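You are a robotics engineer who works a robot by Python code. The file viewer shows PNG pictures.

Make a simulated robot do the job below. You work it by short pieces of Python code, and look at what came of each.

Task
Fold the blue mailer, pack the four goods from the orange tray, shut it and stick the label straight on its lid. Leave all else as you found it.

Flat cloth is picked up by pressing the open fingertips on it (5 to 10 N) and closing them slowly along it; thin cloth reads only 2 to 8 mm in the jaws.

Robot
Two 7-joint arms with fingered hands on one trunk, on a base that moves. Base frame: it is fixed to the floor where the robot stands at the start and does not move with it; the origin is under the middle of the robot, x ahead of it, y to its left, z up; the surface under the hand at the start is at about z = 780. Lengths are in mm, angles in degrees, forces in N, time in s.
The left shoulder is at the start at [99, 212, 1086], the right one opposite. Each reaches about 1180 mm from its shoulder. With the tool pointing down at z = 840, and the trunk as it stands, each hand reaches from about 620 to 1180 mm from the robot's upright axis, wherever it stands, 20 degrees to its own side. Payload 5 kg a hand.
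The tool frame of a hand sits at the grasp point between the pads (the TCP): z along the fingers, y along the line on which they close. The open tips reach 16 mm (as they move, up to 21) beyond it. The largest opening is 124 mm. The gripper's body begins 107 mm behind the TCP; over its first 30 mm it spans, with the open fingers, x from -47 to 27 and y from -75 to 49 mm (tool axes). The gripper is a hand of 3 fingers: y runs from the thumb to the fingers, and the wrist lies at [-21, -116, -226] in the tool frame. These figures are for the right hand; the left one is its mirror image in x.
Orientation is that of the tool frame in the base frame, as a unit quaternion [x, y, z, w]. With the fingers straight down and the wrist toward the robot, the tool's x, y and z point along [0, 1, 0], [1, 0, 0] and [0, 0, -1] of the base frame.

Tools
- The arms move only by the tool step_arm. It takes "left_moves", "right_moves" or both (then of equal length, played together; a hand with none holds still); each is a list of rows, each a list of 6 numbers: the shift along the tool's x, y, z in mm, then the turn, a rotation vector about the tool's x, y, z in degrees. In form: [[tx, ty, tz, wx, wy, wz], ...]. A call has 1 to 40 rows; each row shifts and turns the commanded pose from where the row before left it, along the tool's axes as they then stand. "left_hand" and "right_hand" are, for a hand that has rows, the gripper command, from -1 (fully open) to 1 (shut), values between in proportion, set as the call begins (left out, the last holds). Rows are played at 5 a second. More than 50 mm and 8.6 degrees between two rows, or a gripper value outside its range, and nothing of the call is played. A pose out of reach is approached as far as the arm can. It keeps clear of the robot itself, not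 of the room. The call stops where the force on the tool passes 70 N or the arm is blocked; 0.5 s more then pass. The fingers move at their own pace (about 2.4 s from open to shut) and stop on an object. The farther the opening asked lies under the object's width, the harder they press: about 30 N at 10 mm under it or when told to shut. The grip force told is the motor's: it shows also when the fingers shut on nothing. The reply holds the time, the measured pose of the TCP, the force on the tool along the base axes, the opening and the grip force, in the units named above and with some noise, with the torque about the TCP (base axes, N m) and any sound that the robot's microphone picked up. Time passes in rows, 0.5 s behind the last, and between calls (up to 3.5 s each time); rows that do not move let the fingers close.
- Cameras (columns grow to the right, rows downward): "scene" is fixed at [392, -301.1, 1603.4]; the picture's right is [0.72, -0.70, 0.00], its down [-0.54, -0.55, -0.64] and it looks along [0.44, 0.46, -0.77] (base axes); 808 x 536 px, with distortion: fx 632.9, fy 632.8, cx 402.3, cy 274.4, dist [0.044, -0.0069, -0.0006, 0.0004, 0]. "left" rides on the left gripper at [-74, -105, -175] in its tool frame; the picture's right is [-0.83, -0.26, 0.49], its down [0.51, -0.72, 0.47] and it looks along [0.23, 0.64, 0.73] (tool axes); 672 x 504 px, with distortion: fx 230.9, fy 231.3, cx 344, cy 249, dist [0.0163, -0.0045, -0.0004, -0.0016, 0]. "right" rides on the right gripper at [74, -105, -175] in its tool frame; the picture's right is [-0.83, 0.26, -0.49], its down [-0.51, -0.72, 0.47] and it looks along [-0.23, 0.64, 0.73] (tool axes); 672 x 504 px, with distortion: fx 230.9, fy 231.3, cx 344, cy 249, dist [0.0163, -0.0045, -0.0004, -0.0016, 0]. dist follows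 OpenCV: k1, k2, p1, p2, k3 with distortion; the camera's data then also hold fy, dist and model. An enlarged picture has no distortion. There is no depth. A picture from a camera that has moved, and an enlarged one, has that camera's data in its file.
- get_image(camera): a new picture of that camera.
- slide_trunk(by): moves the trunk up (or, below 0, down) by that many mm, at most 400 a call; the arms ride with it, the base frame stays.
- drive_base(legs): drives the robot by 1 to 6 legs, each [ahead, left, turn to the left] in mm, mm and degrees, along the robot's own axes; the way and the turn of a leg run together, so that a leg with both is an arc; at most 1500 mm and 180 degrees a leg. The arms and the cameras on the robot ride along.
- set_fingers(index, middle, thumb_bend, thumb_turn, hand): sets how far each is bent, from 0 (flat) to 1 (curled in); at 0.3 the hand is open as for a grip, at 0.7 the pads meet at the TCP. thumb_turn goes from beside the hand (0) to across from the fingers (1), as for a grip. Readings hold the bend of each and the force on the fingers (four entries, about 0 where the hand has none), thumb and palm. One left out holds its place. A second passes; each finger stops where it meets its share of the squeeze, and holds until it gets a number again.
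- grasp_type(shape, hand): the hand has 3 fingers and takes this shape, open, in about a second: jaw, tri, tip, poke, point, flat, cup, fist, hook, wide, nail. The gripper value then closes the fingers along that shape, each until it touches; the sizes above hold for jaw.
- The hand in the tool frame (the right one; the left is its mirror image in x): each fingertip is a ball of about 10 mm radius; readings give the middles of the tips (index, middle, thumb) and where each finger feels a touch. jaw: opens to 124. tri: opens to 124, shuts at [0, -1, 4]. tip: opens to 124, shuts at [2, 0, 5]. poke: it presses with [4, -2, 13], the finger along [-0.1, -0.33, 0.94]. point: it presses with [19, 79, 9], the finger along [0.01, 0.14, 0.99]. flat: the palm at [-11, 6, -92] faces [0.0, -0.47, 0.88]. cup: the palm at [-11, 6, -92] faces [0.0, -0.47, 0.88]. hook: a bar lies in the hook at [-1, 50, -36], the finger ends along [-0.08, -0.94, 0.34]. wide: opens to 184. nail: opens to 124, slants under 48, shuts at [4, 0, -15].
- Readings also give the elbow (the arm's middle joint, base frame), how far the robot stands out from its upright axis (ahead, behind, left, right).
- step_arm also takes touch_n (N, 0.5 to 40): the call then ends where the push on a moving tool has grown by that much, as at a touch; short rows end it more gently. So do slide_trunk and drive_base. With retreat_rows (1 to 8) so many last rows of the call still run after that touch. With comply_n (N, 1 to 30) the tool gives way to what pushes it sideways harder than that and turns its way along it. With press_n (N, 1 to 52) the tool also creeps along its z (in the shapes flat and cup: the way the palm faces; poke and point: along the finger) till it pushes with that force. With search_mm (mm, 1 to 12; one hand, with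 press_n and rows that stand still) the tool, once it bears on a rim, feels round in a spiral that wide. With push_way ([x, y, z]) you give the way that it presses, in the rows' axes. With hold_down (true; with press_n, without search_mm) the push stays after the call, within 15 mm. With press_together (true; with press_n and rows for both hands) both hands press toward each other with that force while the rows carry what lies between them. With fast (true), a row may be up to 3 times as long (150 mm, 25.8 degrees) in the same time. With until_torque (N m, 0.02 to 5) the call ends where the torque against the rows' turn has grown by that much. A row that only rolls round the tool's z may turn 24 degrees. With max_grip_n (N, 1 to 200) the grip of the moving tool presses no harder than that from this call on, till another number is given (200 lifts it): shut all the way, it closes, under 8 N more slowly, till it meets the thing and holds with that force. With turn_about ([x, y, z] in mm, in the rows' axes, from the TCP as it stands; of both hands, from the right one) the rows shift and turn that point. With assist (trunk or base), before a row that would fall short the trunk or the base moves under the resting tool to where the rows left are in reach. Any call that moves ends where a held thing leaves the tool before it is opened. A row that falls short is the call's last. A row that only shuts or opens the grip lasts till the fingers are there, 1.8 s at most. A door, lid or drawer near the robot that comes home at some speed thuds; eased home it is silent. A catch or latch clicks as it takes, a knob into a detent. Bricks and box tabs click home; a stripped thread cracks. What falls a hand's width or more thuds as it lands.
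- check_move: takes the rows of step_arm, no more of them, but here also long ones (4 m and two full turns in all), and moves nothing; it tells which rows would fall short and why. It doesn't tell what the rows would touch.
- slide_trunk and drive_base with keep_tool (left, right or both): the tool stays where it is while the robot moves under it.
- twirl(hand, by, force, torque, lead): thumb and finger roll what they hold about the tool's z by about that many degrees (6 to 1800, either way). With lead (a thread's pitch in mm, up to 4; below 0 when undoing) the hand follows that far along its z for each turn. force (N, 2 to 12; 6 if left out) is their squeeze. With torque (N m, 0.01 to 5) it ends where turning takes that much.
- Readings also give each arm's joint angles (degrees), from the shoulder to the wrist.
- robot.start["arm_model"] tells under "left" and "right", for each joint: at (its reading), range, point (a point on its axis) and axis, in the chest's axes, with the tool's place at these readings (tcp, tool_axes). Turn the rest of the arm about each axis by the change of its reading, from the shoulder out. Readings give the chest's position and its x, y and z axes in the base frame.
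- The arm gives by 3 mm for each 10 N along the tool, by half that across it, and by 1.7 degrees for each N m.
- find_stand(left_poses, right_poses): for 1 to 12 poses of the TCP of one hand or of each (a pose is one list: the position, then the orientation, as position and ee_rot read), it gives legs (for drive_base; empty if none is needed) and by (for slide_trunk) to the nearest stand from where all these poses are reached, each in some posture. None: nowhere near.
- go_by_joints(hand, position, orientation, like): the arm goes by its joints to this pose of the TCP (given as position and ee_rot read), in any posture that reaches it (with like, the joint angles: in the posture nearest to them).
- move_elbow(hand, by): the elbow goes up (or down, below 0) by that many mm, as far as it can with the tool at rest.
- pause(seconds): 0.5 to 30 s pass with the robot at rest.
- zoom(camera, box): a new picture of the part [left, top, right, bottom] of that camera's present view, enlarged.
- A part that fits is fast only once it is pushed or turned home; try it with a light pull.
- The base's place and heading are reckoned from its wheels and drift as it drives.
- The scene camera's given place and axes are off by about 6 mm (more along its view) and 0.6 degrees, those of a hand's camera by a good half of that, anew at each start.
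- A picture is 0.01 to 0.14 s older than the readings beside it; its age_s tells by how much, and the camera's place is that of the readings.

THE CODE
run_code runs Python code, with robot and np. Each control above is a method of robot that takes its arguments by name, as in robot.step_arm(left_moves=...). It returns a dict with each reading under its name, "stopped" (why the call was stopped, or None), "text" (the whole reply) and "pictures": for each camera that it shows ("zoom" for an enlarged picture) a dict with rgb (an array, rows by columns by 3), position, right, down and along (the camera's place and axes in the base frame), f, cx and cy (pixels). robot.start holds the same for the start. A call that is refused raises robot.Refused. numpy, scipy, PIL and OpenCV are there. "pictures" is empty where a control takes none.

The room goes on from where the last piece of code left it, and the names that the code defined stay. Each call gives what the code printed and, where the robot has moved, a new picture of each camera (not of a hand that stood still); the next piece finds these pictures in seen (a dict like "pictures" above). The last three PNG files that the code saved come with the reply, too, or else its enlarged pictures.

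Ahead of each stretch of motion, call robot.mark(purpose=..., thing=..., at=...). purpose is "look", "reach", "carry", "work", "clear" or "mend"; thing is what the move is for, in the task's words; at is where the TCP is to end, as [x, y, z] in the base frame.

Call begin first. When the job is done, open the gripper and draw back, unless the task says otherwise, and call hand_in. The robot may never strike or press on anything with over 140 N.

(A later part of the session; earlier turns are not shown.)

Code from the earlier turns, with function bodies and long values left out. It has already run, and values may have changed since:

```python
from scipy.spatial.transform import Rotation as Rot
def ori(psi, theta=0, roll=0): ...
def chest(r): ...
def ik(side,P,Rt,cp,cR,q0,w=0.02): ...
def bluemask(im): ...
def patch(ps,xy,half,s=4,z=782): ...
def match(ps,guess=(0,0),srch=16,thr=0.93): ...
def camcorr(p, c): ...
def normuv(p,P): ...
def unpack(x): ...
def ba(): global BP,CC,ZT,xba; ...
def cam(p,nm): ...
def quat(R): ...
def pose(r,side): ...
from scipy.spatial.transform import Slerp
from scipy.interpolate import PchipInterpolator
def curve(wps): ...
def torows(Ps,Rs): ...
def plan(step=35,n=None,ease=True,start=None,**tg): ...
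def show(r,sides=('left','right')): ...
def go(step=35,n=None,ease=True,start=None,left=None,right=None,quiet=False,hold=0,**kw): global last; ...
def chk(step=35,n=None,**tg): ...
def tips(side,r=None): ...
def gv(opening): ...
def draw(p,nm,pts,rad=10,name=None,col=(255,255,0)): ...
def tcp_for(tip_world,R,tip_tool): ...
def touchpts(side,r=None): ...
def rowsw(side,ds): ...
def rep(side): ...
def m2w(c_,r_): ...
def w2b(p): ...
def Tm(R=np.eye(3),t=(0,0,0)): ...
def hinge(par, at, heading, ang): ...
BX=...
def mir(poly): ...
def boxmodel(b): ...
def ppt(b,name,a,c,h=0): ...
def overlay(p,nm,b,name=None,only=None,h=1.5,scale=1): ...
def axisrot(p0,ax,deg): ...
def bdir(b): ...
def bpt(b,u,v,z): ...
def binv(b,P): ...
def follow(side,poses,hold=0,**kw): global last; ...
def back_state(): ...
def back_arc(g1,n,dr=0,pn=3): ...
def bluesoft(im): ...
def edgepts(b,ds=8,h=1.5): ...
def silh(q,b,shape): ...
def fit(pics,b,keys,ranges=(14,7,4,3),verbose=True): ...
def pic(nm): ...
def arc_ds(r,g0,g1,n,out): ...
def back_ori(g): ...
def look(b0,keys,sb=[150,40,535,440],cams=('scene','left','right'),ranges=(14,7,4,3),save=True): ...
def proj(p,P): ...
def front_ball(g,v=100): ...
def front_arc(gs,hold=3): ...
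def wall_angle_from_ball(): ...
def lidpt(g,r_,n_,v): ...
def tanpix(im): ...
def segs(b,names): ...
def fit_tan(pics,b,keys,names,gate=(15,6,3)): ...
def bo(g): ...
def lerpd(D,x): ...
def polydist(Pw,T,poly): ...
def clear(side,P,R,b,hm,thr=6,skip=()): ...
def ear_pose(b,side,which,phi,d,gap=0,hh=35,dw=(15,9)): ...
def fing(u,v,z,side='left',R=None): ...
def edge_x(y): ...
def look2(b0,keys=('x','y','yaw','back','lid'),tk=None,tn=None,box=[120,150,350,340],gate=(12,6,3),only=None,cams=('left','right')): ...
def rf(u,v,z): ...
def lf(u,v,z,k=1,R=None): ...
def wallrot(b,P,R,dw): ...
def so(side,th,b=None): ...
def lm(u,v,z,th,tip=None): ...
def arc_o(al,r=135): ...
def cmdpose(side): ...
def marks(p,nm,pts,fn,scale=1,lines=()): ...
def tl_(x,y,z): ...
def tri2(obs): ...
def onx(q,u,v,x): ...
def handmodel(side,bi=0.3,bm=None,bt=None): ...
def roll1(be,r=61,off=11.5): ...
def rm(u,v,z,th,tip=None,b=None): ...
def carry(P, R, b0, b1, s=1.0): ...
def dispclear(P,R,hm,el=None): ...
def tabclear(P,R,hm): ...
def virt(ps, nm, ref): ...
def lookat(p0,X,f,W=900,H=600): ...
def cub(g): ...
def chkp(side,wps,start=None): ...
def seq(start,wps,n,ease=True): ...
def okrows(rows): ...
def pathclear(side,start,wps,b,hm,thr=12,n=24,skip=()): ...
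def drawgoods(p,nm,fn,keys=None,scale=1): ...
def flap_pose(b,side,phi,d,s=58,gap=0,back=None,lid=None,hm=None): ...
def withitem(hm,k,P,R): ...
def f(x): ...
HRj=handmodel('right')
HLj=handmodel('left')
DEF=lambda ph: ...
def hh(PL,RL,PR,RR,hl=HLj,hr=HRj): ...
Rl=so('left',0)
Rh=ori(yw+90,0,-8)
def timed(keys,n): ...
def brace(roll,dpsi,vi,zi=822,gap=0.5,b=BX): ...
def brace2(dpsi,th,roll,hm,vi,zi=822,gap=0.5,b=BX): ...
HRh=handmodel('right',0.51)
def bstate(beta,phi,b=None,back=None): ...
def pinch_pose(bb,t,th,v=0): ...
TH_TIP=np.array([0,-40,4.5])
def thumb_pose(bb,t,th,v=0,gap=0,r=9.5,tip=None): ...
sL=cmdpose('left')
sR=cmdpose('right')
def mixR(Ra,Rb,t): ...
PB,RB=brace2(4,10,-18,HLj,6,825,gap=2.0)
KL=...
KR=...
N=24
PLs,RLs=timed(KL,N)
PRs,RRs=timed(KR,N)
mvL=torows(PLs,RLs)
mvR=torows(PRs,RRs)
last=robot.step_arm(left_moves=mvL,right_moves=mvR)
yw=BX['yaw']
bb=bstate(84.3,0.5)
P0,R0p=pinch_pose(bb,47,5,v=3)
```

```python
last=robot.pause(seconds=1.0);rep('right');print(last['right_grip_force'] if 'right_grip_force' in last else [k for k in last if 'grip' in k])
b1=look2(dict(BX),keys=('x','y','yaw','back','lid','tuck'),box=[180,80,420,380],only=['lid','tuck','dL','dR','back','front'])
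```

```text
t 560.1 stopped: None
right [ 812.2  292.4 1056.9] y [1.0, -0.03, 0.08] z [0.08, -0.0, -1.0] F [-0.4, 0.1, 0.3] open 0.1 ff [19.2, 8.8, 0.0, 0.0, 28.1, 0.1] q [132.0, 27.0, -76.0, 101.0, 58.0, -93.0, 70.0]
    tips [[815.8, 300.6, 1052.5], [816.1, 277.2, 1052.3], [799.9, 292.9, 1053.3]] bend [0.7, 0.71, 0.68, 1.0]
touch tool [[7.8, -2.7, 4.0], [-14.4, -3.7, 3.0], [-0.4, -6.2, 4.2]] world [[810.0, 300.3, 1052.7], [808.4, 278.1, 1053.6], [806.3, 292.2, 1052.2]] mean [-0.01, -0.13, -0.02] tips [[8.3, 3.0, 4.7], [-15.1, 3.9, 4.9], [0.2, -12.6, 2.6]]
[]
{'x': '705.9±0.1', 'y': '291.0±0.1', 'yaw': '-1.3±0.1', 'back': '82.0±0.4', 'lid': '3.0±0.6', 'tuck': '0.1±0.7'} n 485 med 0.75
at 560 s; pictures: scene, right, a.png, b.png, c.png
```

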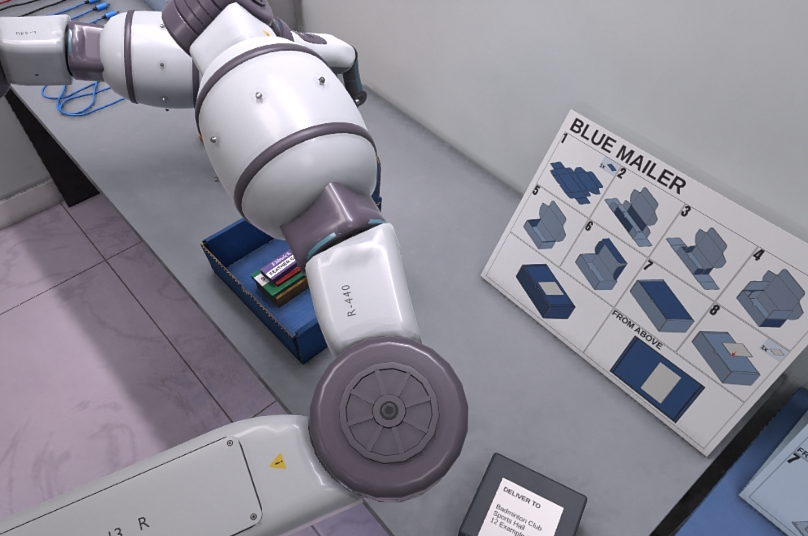

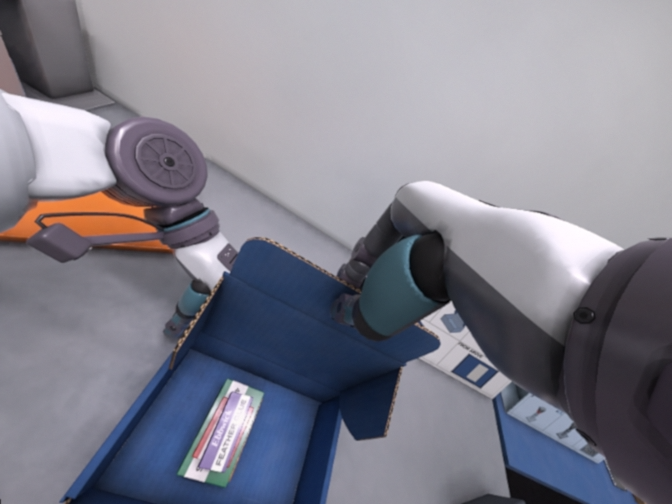

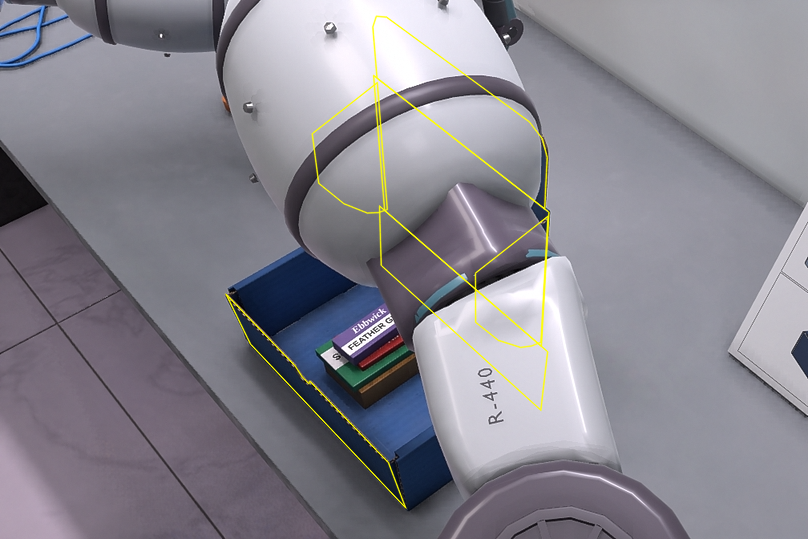

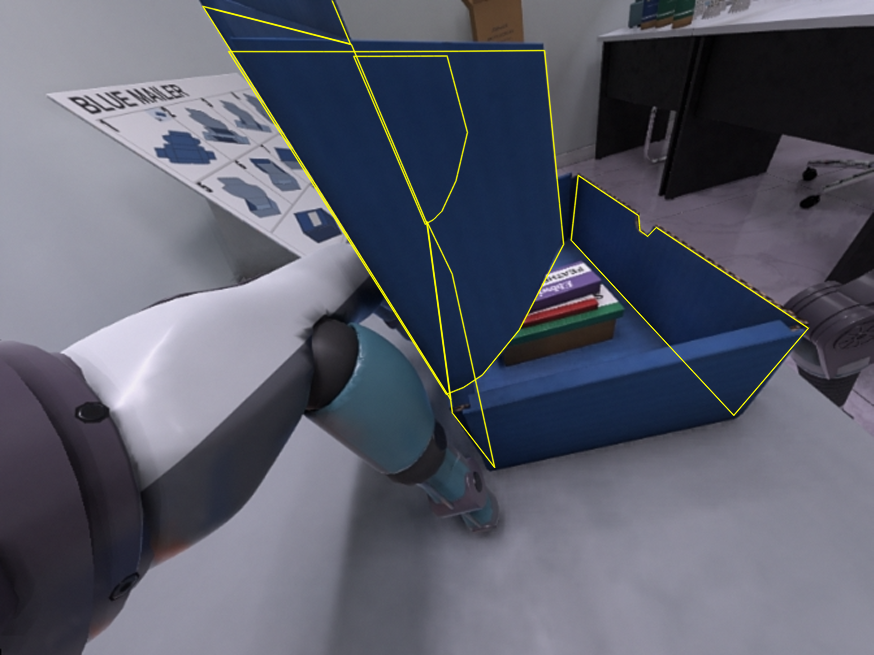

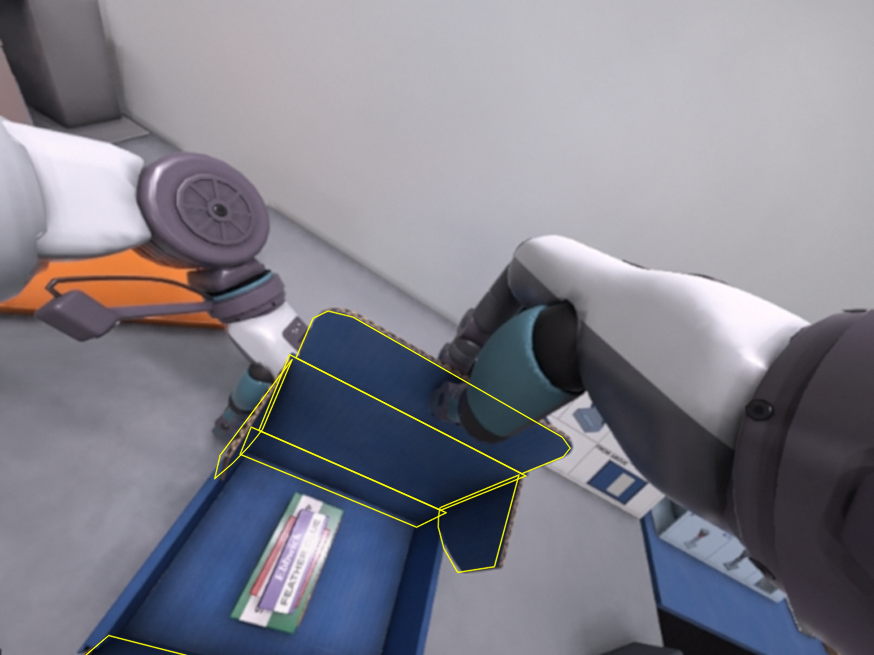

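```python
BX.update(x=706.2)
def pinch_pose(bb,t,th,v=0):
    R=ori(bb['yaw'],th);return tcp_for(ppt(bb,'tuck',t,v),R,(0,-4.6,3.7)),R
sR=cmdpose('right')
Pq,Rq=pinch_pose(bstate(85.4,0.5),48,5,v=3.3);print(sR[0],pose(last,'right')[0],Pq)
off=sR[0]-Pq;off[:2]=0
S1=[(0,85.4,0.5,5),(1,86,4,17),(2,86.5,12,29),(3,87,26,41),(4,88,45,51),(5,88,66,61),(6.2,88,93,73)]
A=np.array(S1);f=PchipInterpolator(A[:,0],A[:,1:],axis=0)
Ps=[sR[0]];Rs=[sR[1]]
for s_ in np.linspace(0,6.2,19)[1:]:
    be,ph,th=f(s_);P,R=pinch_pose(bstate(be,ph),48,th,v=3.3);Ps.append(P+off);Rs.append(R)
rows=torows(Ps,Rs);print(okrows(rows),np.round([np.linalg.norm(r[:3]) for r in rows],1))
t=robot.check_move(right_moves=rows)['text'];print(t);assert 'every row' in t
robot.mark(purpose='work',thing='tuck flap of the lid',at=Ps[-1].round().tolist())
last=robot.step_arm(right_moves=rows,touch_n=22);rep('right');show(last,('left',));print(last['right_elbow'])
b1=look2(bstate(88,93),keys=('x','y','yaw','back','lid','tuck'),box=[180,80,420,380],only=['lid','tuck','dL','dR','back','front'])
```

```text
[ 811.6  291.8 1056.2] [ 812.2  292.4 1056.9] [ 813.2  291.9 1057. ]
True [0.4 2.2 2.4 2.8 3.4 3.8 4.5 5.2 5.7 6.9 7.2 6.3 6.2 6.4 6.5 6.6 6.7 6.8]
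every row is in reach
right fingertips at the last pose, as now bent (base frame): [[755.0, 301.0, 1011.0], [754.0, 278.0, 1012.0], [748.0, 294.0, 996.0]]
t 564.8 stopped: None
right [ 746.7  293.9 1014.8] y [0.28, -0.01, 0.96] z [0.96, -0.02, -0.28] F [-0.2, -3.1, 9.7] open 0.1 ff [25.8, 12.4, 0.1, 0.1, 28.4, 0.0] q [122.0, 31.0, -105.0, 127.0, -32.0, -103.0, 98.0]
    tips [[752.7, 301.3, 1017.1], [752.8, 279.3, 1018.7], [745.7, 294.2, 1002.0]] bend [0.7, 0.71, 0.68, 1.0]
  > right joints allow a turn about the tool's z of: [130.0, -330.0]
touch tool [[8.1, -2.5, 7.2], [-15.1, -1.9, 5.9], [0.6, -5.9, 1.9]] world [[753.1, 301.8, 1010.4], [751.4, 278.7, 1011.3], [746.9, 294.5, 1008.6]] mean None tips [[7.6, 3.8, 4.9], [-14.4, 5.6, 5.1], [0.2, -12.6, 2.6]]
t 564.8 stopped: None
left [804.5 364.2 812.9] y [0.11, -0.98, 0.16] z [-0.29, -0.19, -0.94] F [1.7, -0.7, -0.9] open 120.6 ff [1.3, 0.1, 0.0, 0.0, 0.1, 0.0] q [-53.0, 144.0, 76.0, 71.0, 146.0, -66.0, -62.0]
    tips [[801.4, 299.7, 820.8], [825.1, 292.7, 814.1], [796.7, 434.9, 799.4]] bend [0.35, 0.3, 0.3, 0.97]
  > right joints allow a turn about the tool's z of: [130.0, -330.0]
[520.8, -154.6, 1060.2]
{'x': '710.5±0.3', 'y': '288.1±0.2', 'yaw': '0.5±0.1', 'back': '83.0±0.3', 'lid': '6.0±0.4', 'tuck': '83.6±0.4'} n 545 med 0.65
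at 565 s; pictures: scene, right, a.png, b.png, c.png
```

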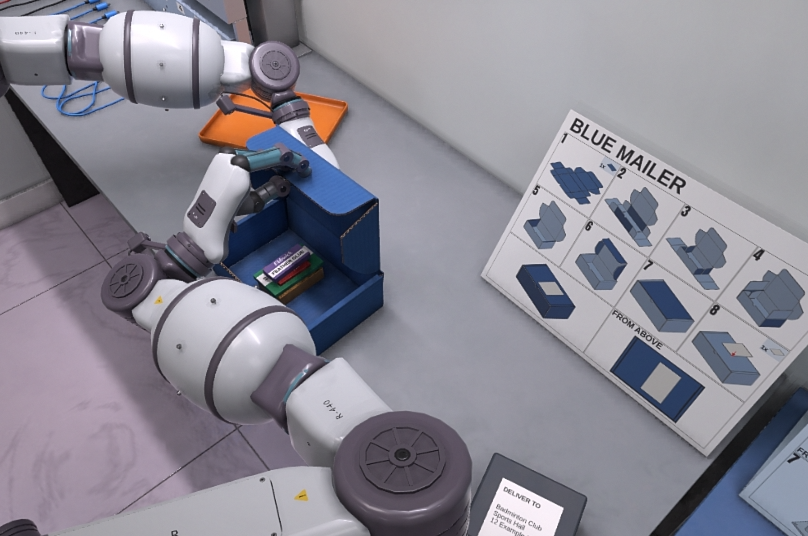

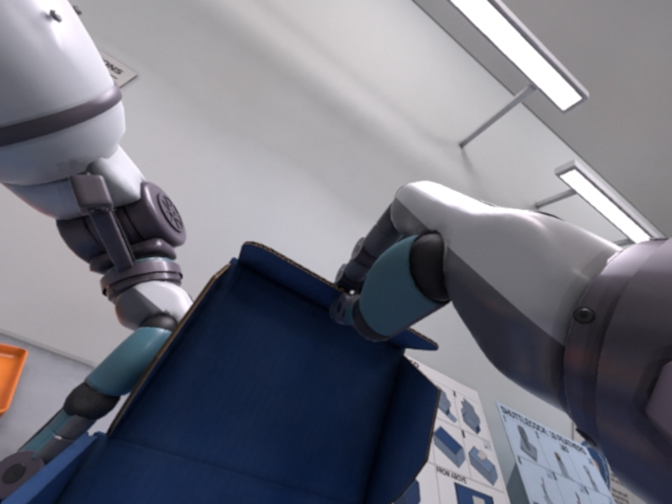

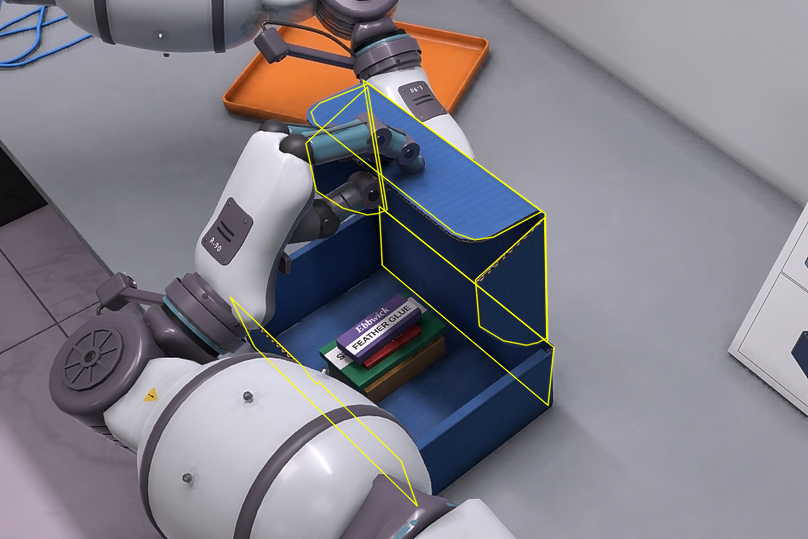

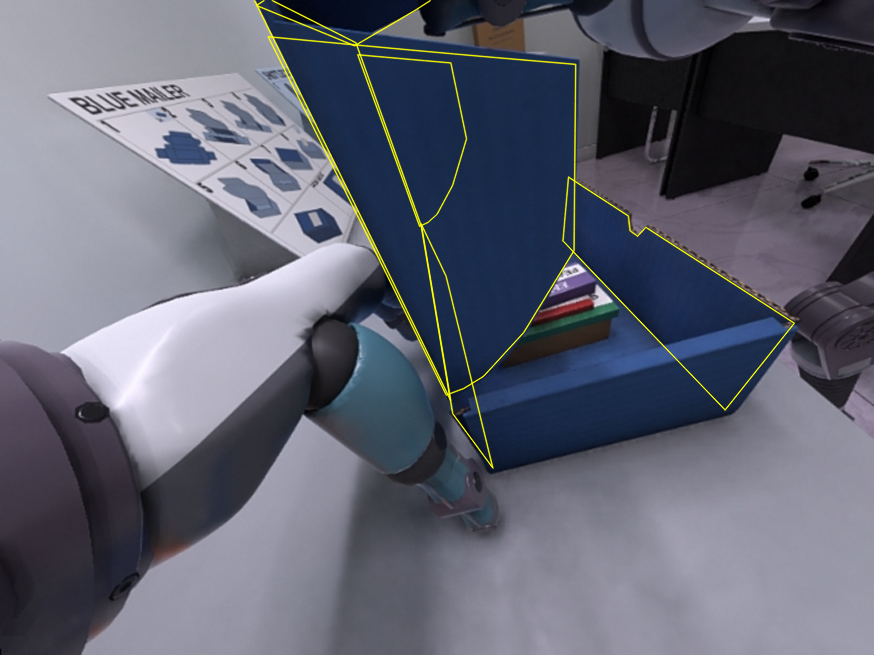

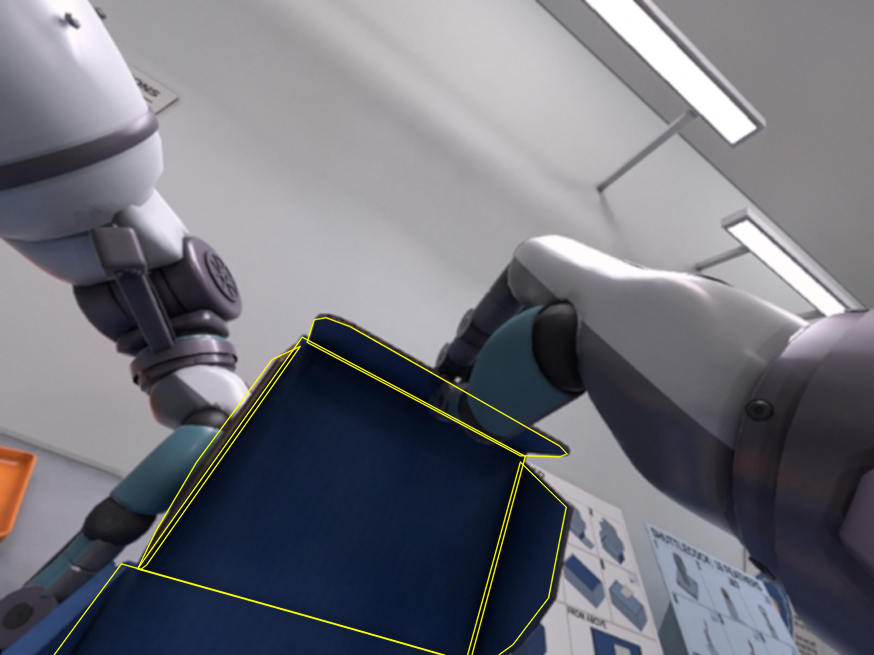

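```python
rep('left')
BX.update(x=710.3,y=288.5,yaw=0.2,back=82.5,lid=4);yw=BX['yaw']
sR=cmdpose('right');print(sR[0],pose(last,'right')[0])
def thumb_at(u,z,th,v=4,tip=None):
    R=ori(yw,th);return tcp_for(bpt(BX,u,v,z),R,TH_TIP if tip is None else tip),R
print(binv(BX,sR[0]+sR[1]@TH_TIP))
KR=[(0,*sR),(2,sR[0]+[-2,0,7],sR[1]),(4,*thumb_at(19,984,70)),(6.5,*thumb_at(10,1012,60)),(9.5,*thumb_at(12,1052,42)),(12.5,*thumb_at(30,1079,24)),(15,*thumb_at(58,1076,12)),(16.5,*thumb_at(68,1064,10))]
PRs,RRs=timed(KR,17)
for i in range(18):
    print(i,binv(BX,PRs[i]).round(),[clear('right',PRs[i],RRs[i],bstate(86,ph),HRh,thr=12) for ph in (42,50,58)])
mvR=torows(PRs,RRs);print(okrows(mvR),robot.check_move(right_moves=mvR)['text'])
```

```text
t 564.8 stopped: None
left [804.5 364.2 812.9] y [0.11, -0.98, 0.16] z [-0.29, -0.19, -0.94] F [1.7, -0.7, -0.9] open 120.6 ff [1.3, 0.1, 0.0, 0.0, 0.1, 0.0] q [-53.0, 144.0, 76.0, 71.0, 146.0, -66.0, -62.0]
    tips [[801.4, 299.7, 820.8], [825.1, 292.7, 814.1], [796.7, 434.9, 799.4]] bend [0.35, 0.3, 0.3, 0.97]
  > right joints allow a turn about the tool's z of: [130.0, -330.0]
touch tool [[-16.5, 63.1, 6.4], None, None] world [[793.6, 300.2, 822.1]] mean None tips [[-8.7, 64.2, 5.4], [15.5, 72.5, 6.1], [0.4, -72.4, 1.8]]
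[ 749.   293.3 1009.2] [ 746.7  293.9 1014.8]
[ 31.3   4.8 969.7]
0 [  39.    5. 1009.] [{'tuck': ('indextip', -3.1)}, {'tuck': ('indextip', -10.0)}, {'tuck': ('middletip', -4.2)}]
1 [  38.    5. 1013.] [{'tuck': ('indextip', -4.7)}, {'tuck': ('middletip', -10.0)}, {'tuck': ('middletip', -1.8)}]
2 [  37.    5. 1016.] [{'tuck': ('indextip', -5.7)}, {'tuck': ('middletip', -8.7)}, {'tuck': ('middletip', 0.2)}]
3 [  33.    4. 1019.] [{'tuck': ('indextip', -4.9)}, {'tuck': ('middletip', -8.8)}, {'tuck': ('middletip', 0.7)}]
4 [  29.    4. 1023.] [{'tuck': ('indextip', -2.8)}, {'tuck': ('indextip', -5.5)}, {'tuck': ('middletip', 1.7)}]
5 [  27.    4. 1030.] [{'tuck': ('indextip', -1.4)}, {'tuck': ('middletip', 0.1)}, {'tuck': ('middletip', 7.8)}]
6 [  26.    4. 1041.] [{'tuck': ('middletip', 5.5)}, {'tuck': ('middletip', 9.7)}, {}]
7 [  26.    4. 1052.] [{}, {}, {}]
8 [  29.    4. 1064.] [{}, {}, {}]
9 [  34.    4. 1075.] [{}, {}, {}]
10 [  40.    4. 1084.] [{}, {}, {}]
11 [  47.    4. 1091.] [{}, {}, {}]
12 [  56.    4. 1097.] [{}, {}, {}]
13 [  66.    4. 1099.] [{}, {}, {}]
14 [  79.    4. 1097.] [{}, {}, {}]
15 [  92.    4. 1091.] [{'tuck': ('thumbtip', 7.5)}, {}, {}]
16 [ 101.    4. 1085.] [{'tuck': ('thumbtip', 4.0)}, {}, {}]
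17 [ 107.    4. 1075.] [{'tuck': ('thumbtip', 1.8)}, {'tuck': ('thumbtip', 10.6)}, {}]
True every row is in reach
right fingertips at the last pose, as now bent (base frame): [[821.0, 301.0, 1071.0], [822.0, 278.0, 1072.0], [804.0, 293.0, 1070.0]]
at 565 s; pictures: scene
```

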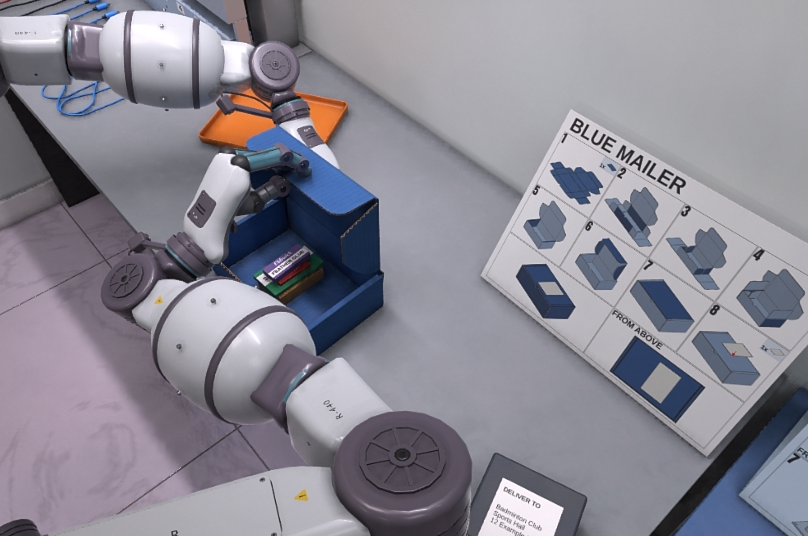

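```python
KR=[(0,*sR),(3,sR[0]+[-1,0,8],sR[1]),(5.5,*thumb_at(19,984,70)),(8,*thumb_at(10,1012,60)),(11,*thumb_at(12,1052,42)),(14,*thumb_at(30,1080,24)),(16.5,*thumb_at(56,1079,12)),(18,*thumb_at(66,1068,10))]
PRs,RRs=timed(KR,18);mvR=torows(PRs,RRs);assert okrows(mvR)
robot.mark(purpose='reach',thing='outer face of the tuck flap',at=PRs[-1].round().tolist())
last=robot.step_arm(right_moves=mvR,right_hand=0.05);rep('right');show(last,('left',));print(last['right_elbow'])
b1=look2(bstate(86,50),keys=('x','y','yaw','back','lid','tuck'),box=[180,80,420,380],only=['lid','tuck','dL','dR','back','front'])
```

```text
t 568.9 stopped: None
right [ 814.5  293.1 1078.8] y [0.98, 0.0, 0.17] z [0.17, -0.0, -0.98] F [-0.1, 0.5, 0.4] open 59.5 ff [0.0, 0.1, 0.0, 0.1, 0.0, 0.0] q [132.0, 28.0, -75.0, 103.0, 54.0, -92.0, 69.0]
    tips [[853.7, 301.1, 1082.1], [853.5, 277.1, 1080.9], [775.9, 292.8, 1069.1]] bend [0.51, 0.51, 0.51, 1.0]
  > right joints allow a turn about the tool's z of: [130.0, -210.0]
touch tool None world [] mean None tips [[7.8, 39.2, 3.5], [-16.2, 38.7, 4.7], [-0.1, -39.7, 2.9]]
t 568.9 stopped: None
left [804.9 364.5 812.2] y [0.1, -0.98, 0.16] z [-0.3, -0.18, -0.94] F [0.0, -0.2, -0.2] open 122.3 ff [0.1, 0.0, 0.0, 0.0, 0.1, 0.0] q [-54.0, 144.0, 76.0, 71.0, 146.0, -66.0, -62.0]
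    tips [[803.1, 293.9, 822.6], [825.1, 292.9, 813.4], [797.5, 435.3, 798.7]] bend [0.3, 0.3, 0.3, 0.97]
  > right joints allow a turn about the tool's z of: [130.0, -210.0]
[530.0, -131.0, 1152.8]
{'x': '708.8±0.2', 'y': '289.8±0.2', 'yaw': '-1.8±0.1', 'back': '95.5±0.4', 'lid': '-10.5±0.7', 'tuck': '43.2±0.5'} n 364 med 0.69
at 569 s; pictures: scene, right, a.png, b.png, c.png
```

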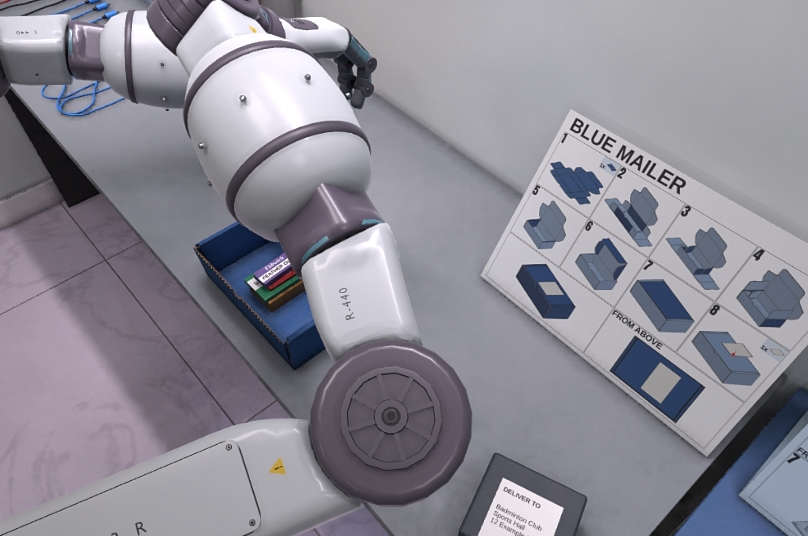

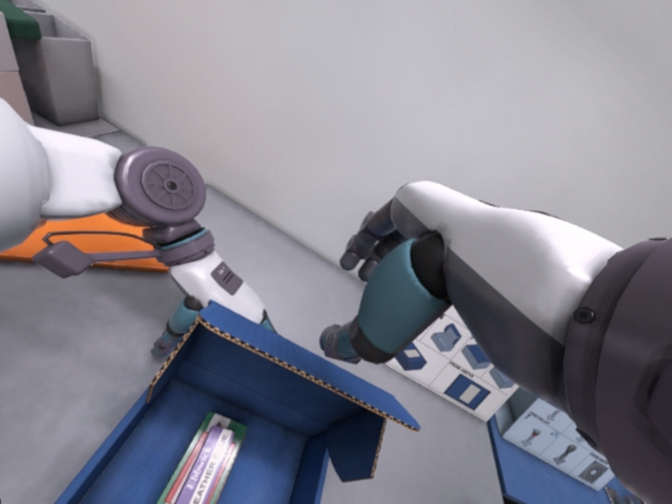

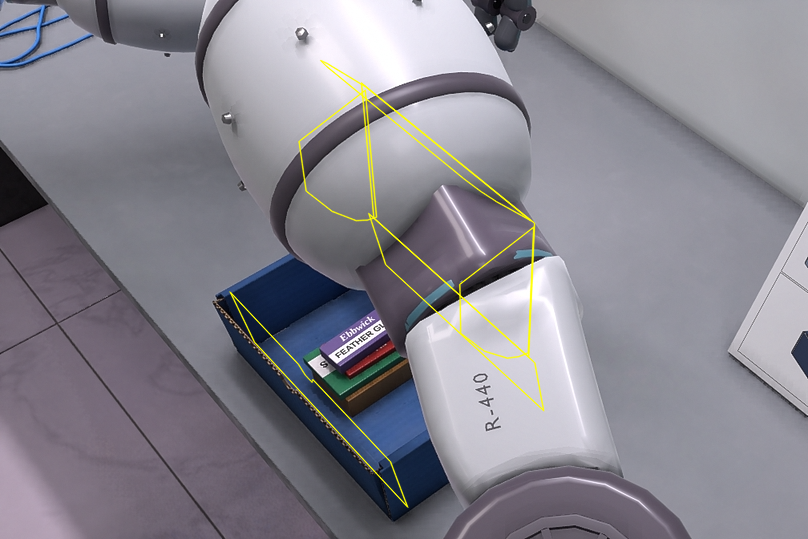

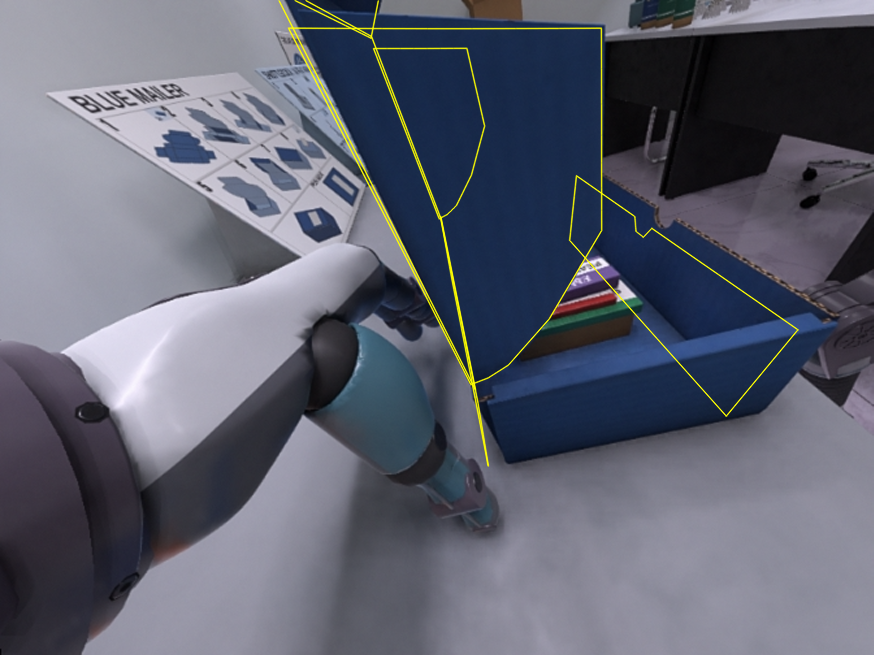

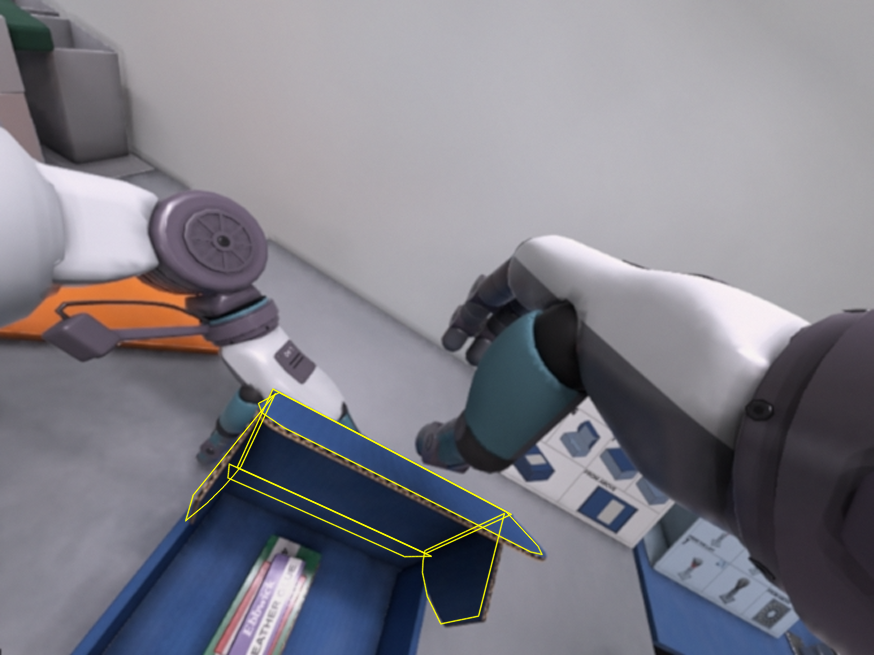

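```python
b0=dict(BX,x=693,y=290,yaw=-1.5,back=82.5,lid=3,tuck=45)
b1=look2(b0,keys=('x','y','yaw','back','lid','tuck'),box=[180,80,420,380],only=['lid','tuck','dL','dR','back','front','oL','oR'])
b1=look2(b1,keys=('x','y','yaw','back','lid','tuck','front'),box=[180,80,420,380],only=['lid','tuck','dL','dR','back','front','oL','oR'])
print({k:round(v,1) for k,v in b1.items()})
```

```text
{'x': '691.9±0.1', 'y': '290.7±0.2', 'yaw': '-1.9±0.1', 'back': '82.4±0.4', 'lid': '2.7±0.6', 'tuck': '43.3±0.5'} n 484 med 0.65
{'x': '691.9±0.2', 'y': '290.7±0.2', 'yaw': '-1.9±0.1', 'back': '82.5±0.4', 'lid': '2.6±0.6', 'tuck': '43.3±0.5', 'front': '85.5±0.3'} n 485 med 0.67
{'x': 691.9, 'y': 290.7, 'yaw': -1.9, 'front': 85.5, 'back': 82.5, 'lid': 2.6, 'tuck': 43.3, 'dL': 89, 'dR': 94, 'eFL': 90, 'eFR': 90, 'eBL': 90, 'eBR': 90, 'oL': 90, 'oR': 90, 'r1L': 90, 'r2L': 90, 'r1R': 90, 'r2R': 90}
at 569 s; pictures: a.png, b.png, c.png
```

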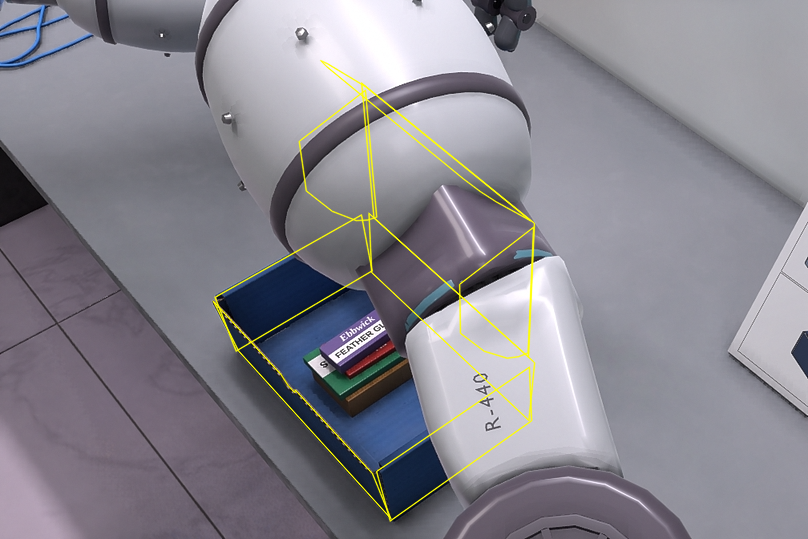

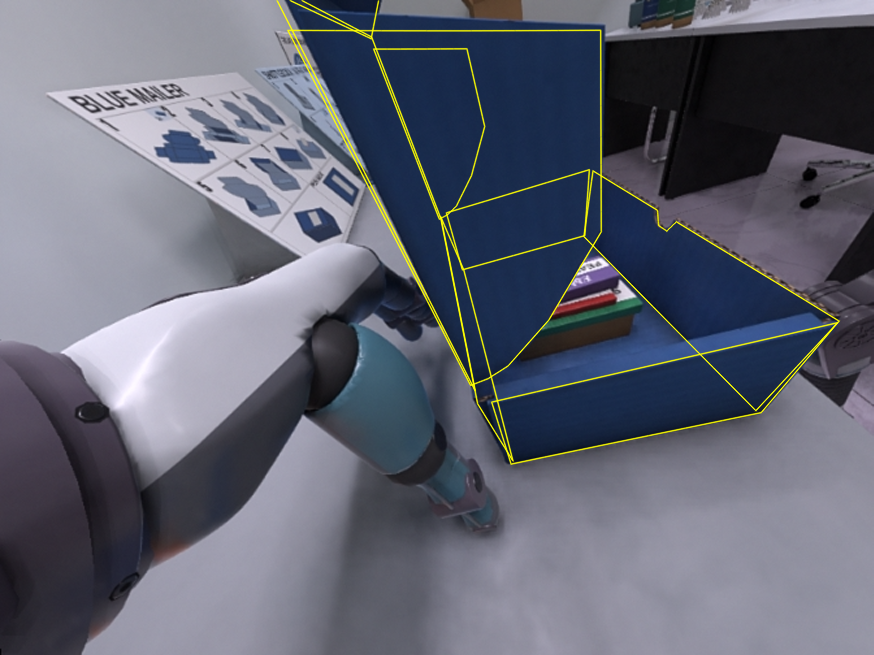

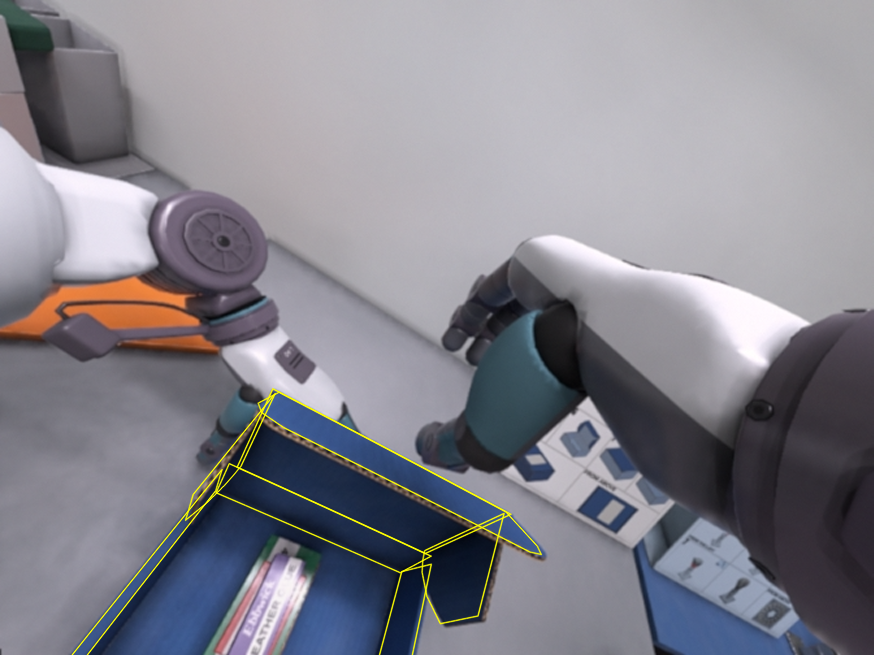

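```python
BX.update(x=691.9,y=290.7,yaw=-1.9,back=82.5,lid=2.6,tuck=43.3);yw=BX['yaw']
TH_TIP=np.array([0,-39.7,3.2])
S2=np.array([(85,43,55,10,12),(85.5,44,55,10,9),(89.5,55,52.7,10.5,8.5),(92,68,50.7,11,8.5),(95,80,48.7,12,8),(103,90,46.6,13.5,7.5),(118,97,43.8,16,7),(135,100,41.2,18.5,6.5),(146,101,39.8,20,6.5)])
def tp(row,v=4,b=None): be,ph,t,th,r=row;return thumb_pose(bstate(be,ph,b),t,th,v=v,r=r)
W=[tp(r_) for r_ in S2]
for r_,w in zip(S2,W): print(r_,binv(BX,w[0]).round(1))
sR=cmdpose('right');sL=cmdpose('left');print(binv(BX,sR[0]))
fR,L_=curve([sR]+W[:6]);n=16
Ps,Rs=fR(np.linspace(0,1,n+1));mvR=torows(Ps,Rs)
it=tips('left')[0];tgt=bpt(BX,83.6+8.3,binv(BX,it)[1],it[2]);dL_=tgt-it;dL_[2]=0;print(dL_)
mvL=[np.r_[sL[1].T@dL_*w,0,0,0].tolist() for w in (0.15,0.25,0.25,0.2,0.15)]+[[0]*6]*(n-5)
t=robot.check_move(left_moves=mvL,right_moves=mvR)['text'];print(t);assert 'every row' in t
robot.mark(purpose='work',thing='tuck flap and lid of the blue mailer',at=Ps[-1].round().tolist())
last=robot.step_arm(left_moves=mvL,right_moves=mvR,touch_n=15);rep('right');rep('left')
b1=look2(bstate(103,90),keys=('x','y','yaw','back','lid','tuck'),box=[180,80,420,380],only=['lid','tuck','dL','dR','back','front'])
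```

```text
[85. 43. 55. 10. 12.] [ 115.     4.  1066.7]
[85.5 44.  55.  10.   9. ] [ 110.     4.  1064.3]
[89.5 55.  52.7 10.5  8.5] [  89.3    4.  1054.7]
[92.  68.  50.7 11.   8.5] [  75.5    4.  1042.9]
[95.  80.  48.7 12.   8. ] [  64.     4.  1030.1]
[103.   90.   46.6  13.5   7.5] [  43.3    4.  1012.4]
[118.   97.   43.8  16.    7. ] [ 12.8   4.  983.9]
[135.  100.   41.2  18.5   6.5] [-12.8   4.  948.2]
[146.  101.   39.8  20.    6.5] [-24.2   4.  922.6]
[ 122.8    6.5 1079.1]
[-19.1   0.6   0. ]
every row is in reach
left fingertips at the last pose, as now bent (base frame): [[784.0, 296.0, 824.0], [806.0, 295.0, 816.0], [778.0, 437.0, 800.0]]
right fingertips at the last pose, as now bent (base frame): [[774.0, 300.0, 1018.0], [774.0, 276.0, 1017.0], [697.0, 294.0, 1001.0]]
t 574.2 stopped: None
right [ 734.4  293.5 1015. ] y [0.97, -0.03, 0.22] z [0.22, -0.01, -0.97] F [-0.3, 1.6, 3.9] open 59.3 ff [0.0, 0.0, 0.0, 0.1, 4.8, 0.0] q [129.0, 31.0, -78.0, 118.0, 48.0, -97.0, 82.0]
    tips [[773.6, 300.0, 1020.3], [772.6, 276.0, 1019.1], [695.4, 295.9, 1002.3]] bend [0.51, 0.51, 0.52, 1.0]
  > left joints allow a turn about the tool's z of: [20.0, -120.0]
  > right joints allow a turn about the tool's z of: [90.0, -240.0]
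touch tool [None, None, [5.0, -46.0, 16.1]] world [[693.3, 299.8, 989.0]] mean None tips [[7.8, 39.2, 3.5], [-16.2, 38.7, 4.7], [1.1, -40.9, 3.7]]
t 574.2 stopped: None
left [787.5 366.7 813.9] y [0.1, -0.98, 0.16] z [-0.29, -0.18, -0.94] F [-0.7, -0.2, -0.4] open 122.3 ff [0.0, 0.0, 0.0, 0.0, 0.0, 0.0] q [-53.0, 142.0, 76.0, 75.0, 145.0, -64.0, -61.0]
    tips [[785.8, 296.1, 824.3], [807.8, 295.1, 815.1], [780.0, 437.5, 800.4]] bend [0.3, 0.3, 0.3, 0.97]
  > left joints allow a turn about the tool's z of: [20.0, -120.0]
  > right joints allow a turn about the tool's z of: [90.0, -240.0]
touch tool None world [] mean None tips [[-8.2, 70.8, 3.8], [15.5, 72.5, 6.1], [0.4, -72.4, 1.8]]
{'x': '691.0±0.2', 'y': '290.1±0.2', 'yaw': '-3.0±0.1', 'back': '83.2±0.2', 'lid': '22.9±0.2', 'tuck': '83.6±1.3'} n 564 med 0.63
at 574 s; pictures: scene, right, left, a.png, b.png, c.png
```

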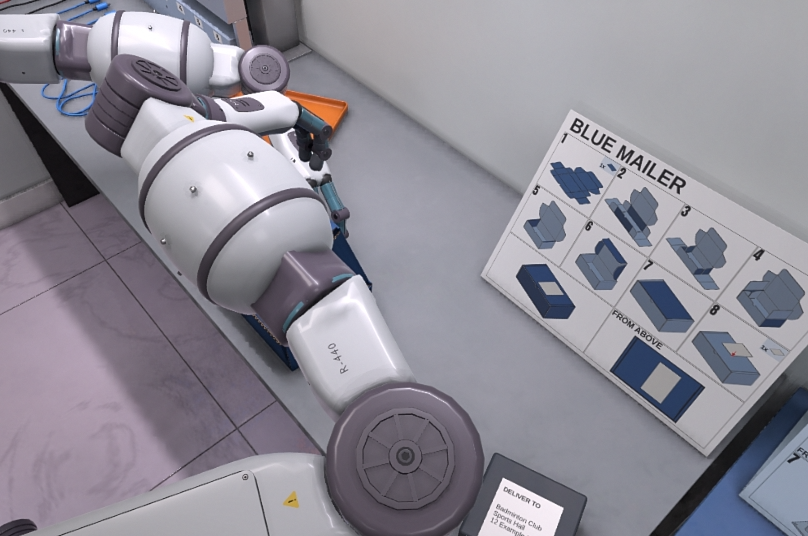

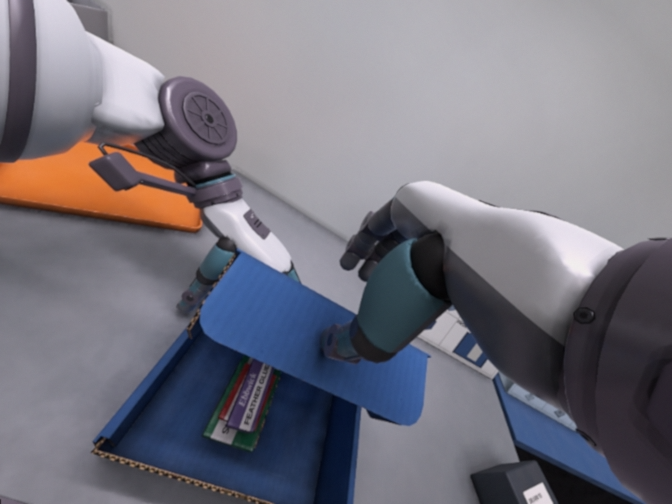

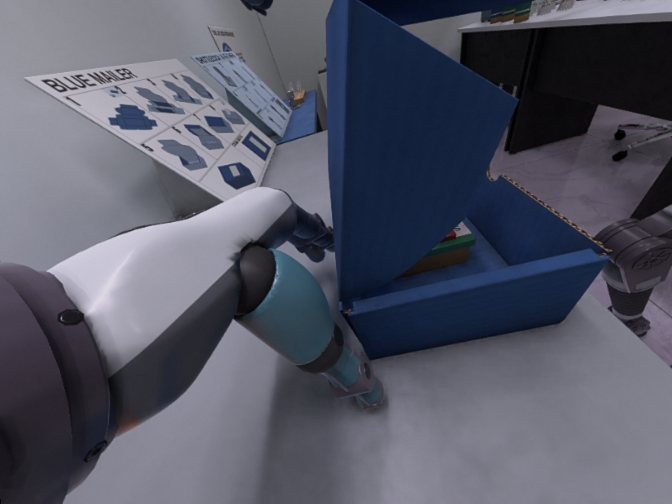

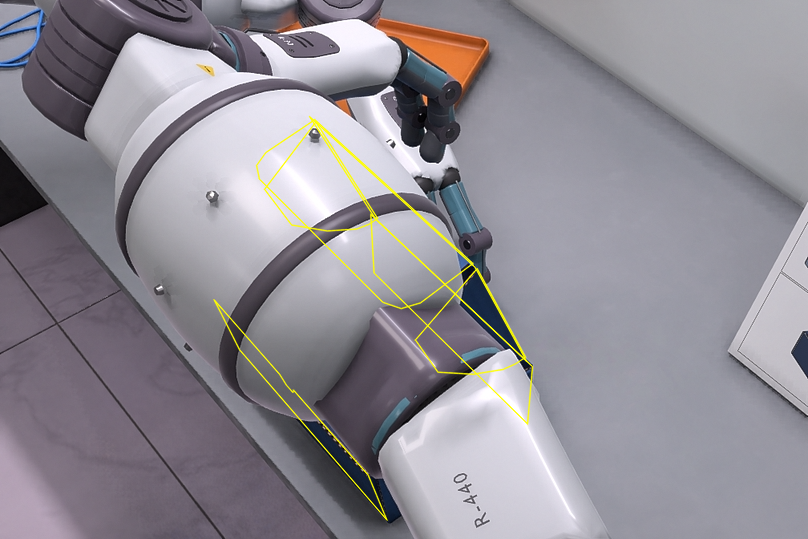

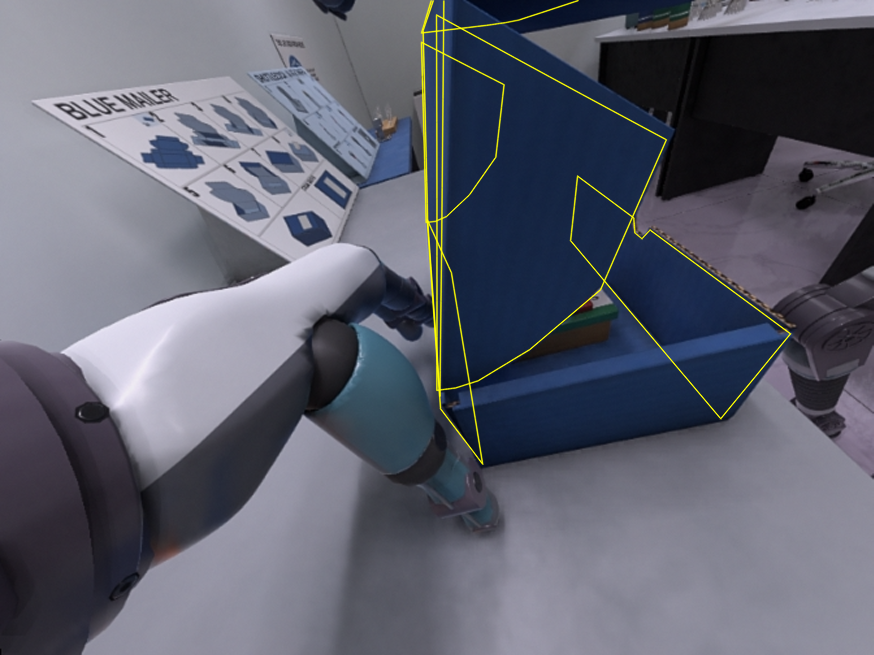

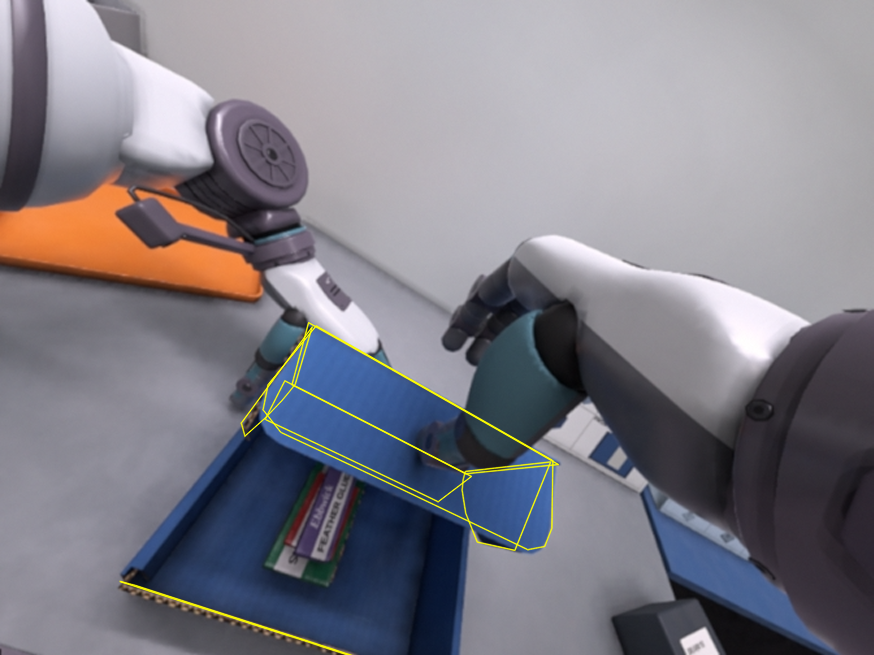

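```python
BX.update(x=691.2,y=290.2,yaw=-2.6,back=83);yw=BX['yaw']
S2=[((118,94,40.5,16,7),691.5),((132,99,38,18.5,7),693),((144,101,36.5,20,6.5),694)]
W=[tp(r_,v=5,b=dict(BX,x=x_,yaw=-2.0)) for r_,x_ in S2]
sR=cmdpose('right');print(binv(BX,sR[0]),[binv(BX,w[0]).round(1) for w in W])
print(chkp('right',W,start=sR))
robot.mark(purpose='work',thing='lid of the blue mailer',at=W[-1][0].round().tolist())
go(right=W,step=7,ease=False,touch_n=10,start={'right':sR},quiet=True);rep('right');rep('left')
b1=look2(bstate(144,100,dict(BX,x=694)),keys=('x','y','yaw','back','lid','tuck'),box=[180,150,420,400],only=['lid','tuck','dL','dR','back','front'])
```

```text
[  43.8    4.7 1012.7] [array([ 14.3,   5.2, 987.9]), array([ -6.4,   5. , 958.6]), array([-18.9,   4.9, 930.8])]
3 rows: every row is in reach
t 578.9 stopped: None
right [670.  295.7 934.7] y [0.94, -0.03, 0.33] z [0.33, -0.01, -0.94] F [-5.6, 1.3, 3.4] open 59.7 ff [0.0, 0.0, 0.0, 0.0, 6.3, 0.0] q [123.0, 32.0, -86.0, 131.0, 34.0, -101.0, 93.0]
    tips [[708.3, 302.3, 944.5], [707.6, 278.4, 943.1], [632.7, 298.0, 917.6]] bend [0.51, 0.51, 0.51, 1.0]
  > right joints allow a turn about the tool's z of: [70.0, -270.0]
touch tool [None, None, [-0.2, -35.3, 9.4]] world [[639.9, 296.5, 914.1]] mean None tips [[7.8, 39.2, 3.5], [-16.2, 38.7, 4.7], [1.1, -40.9, 3.7]]
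t 578.9 stopped: None
left [787.1 365.6 815. ] y [0.11, -0.98, 0.16] z [-0.3, -0.19, -0.94] F [5.0, -2.8, 1.3] open 121.5 ff [4.8, 0.0, 0.1, 0.0, 0.1, 0.0] q [-53.0, 142.0, 76.0, 75.0, 145.0, -64.0, -60.0]
    tips [[783.9, 304.8, 821.2], [807.9, 294.2, 816.4], [779.1, 436.3, 801.3]] bend [0.36, 0.3, 0.3, 0.97]
  > right joints allow a turn about the tool's z of: [70.0, -270.0]
touch tool [[-15.4, 58.4, 8.4], None, None] world [[776.3, 305.9, 821.5]] mean None tips [[-8.2, 60.3, 6.7], [15.5, 72.5, 6.1], [0.4, -72.4, 1.8]]
{'x': '695.3±0.1', 'y': '290.2±0.2', 'yaw': '-2.1±0.1', 'back': '82.5±0.1', 'lid': '60.6±0.2', 'tuck': '93.9±1.3'} n 597 med 0.59
at 579 s; pictures: scene, right, a.png, b.png, c.png
```

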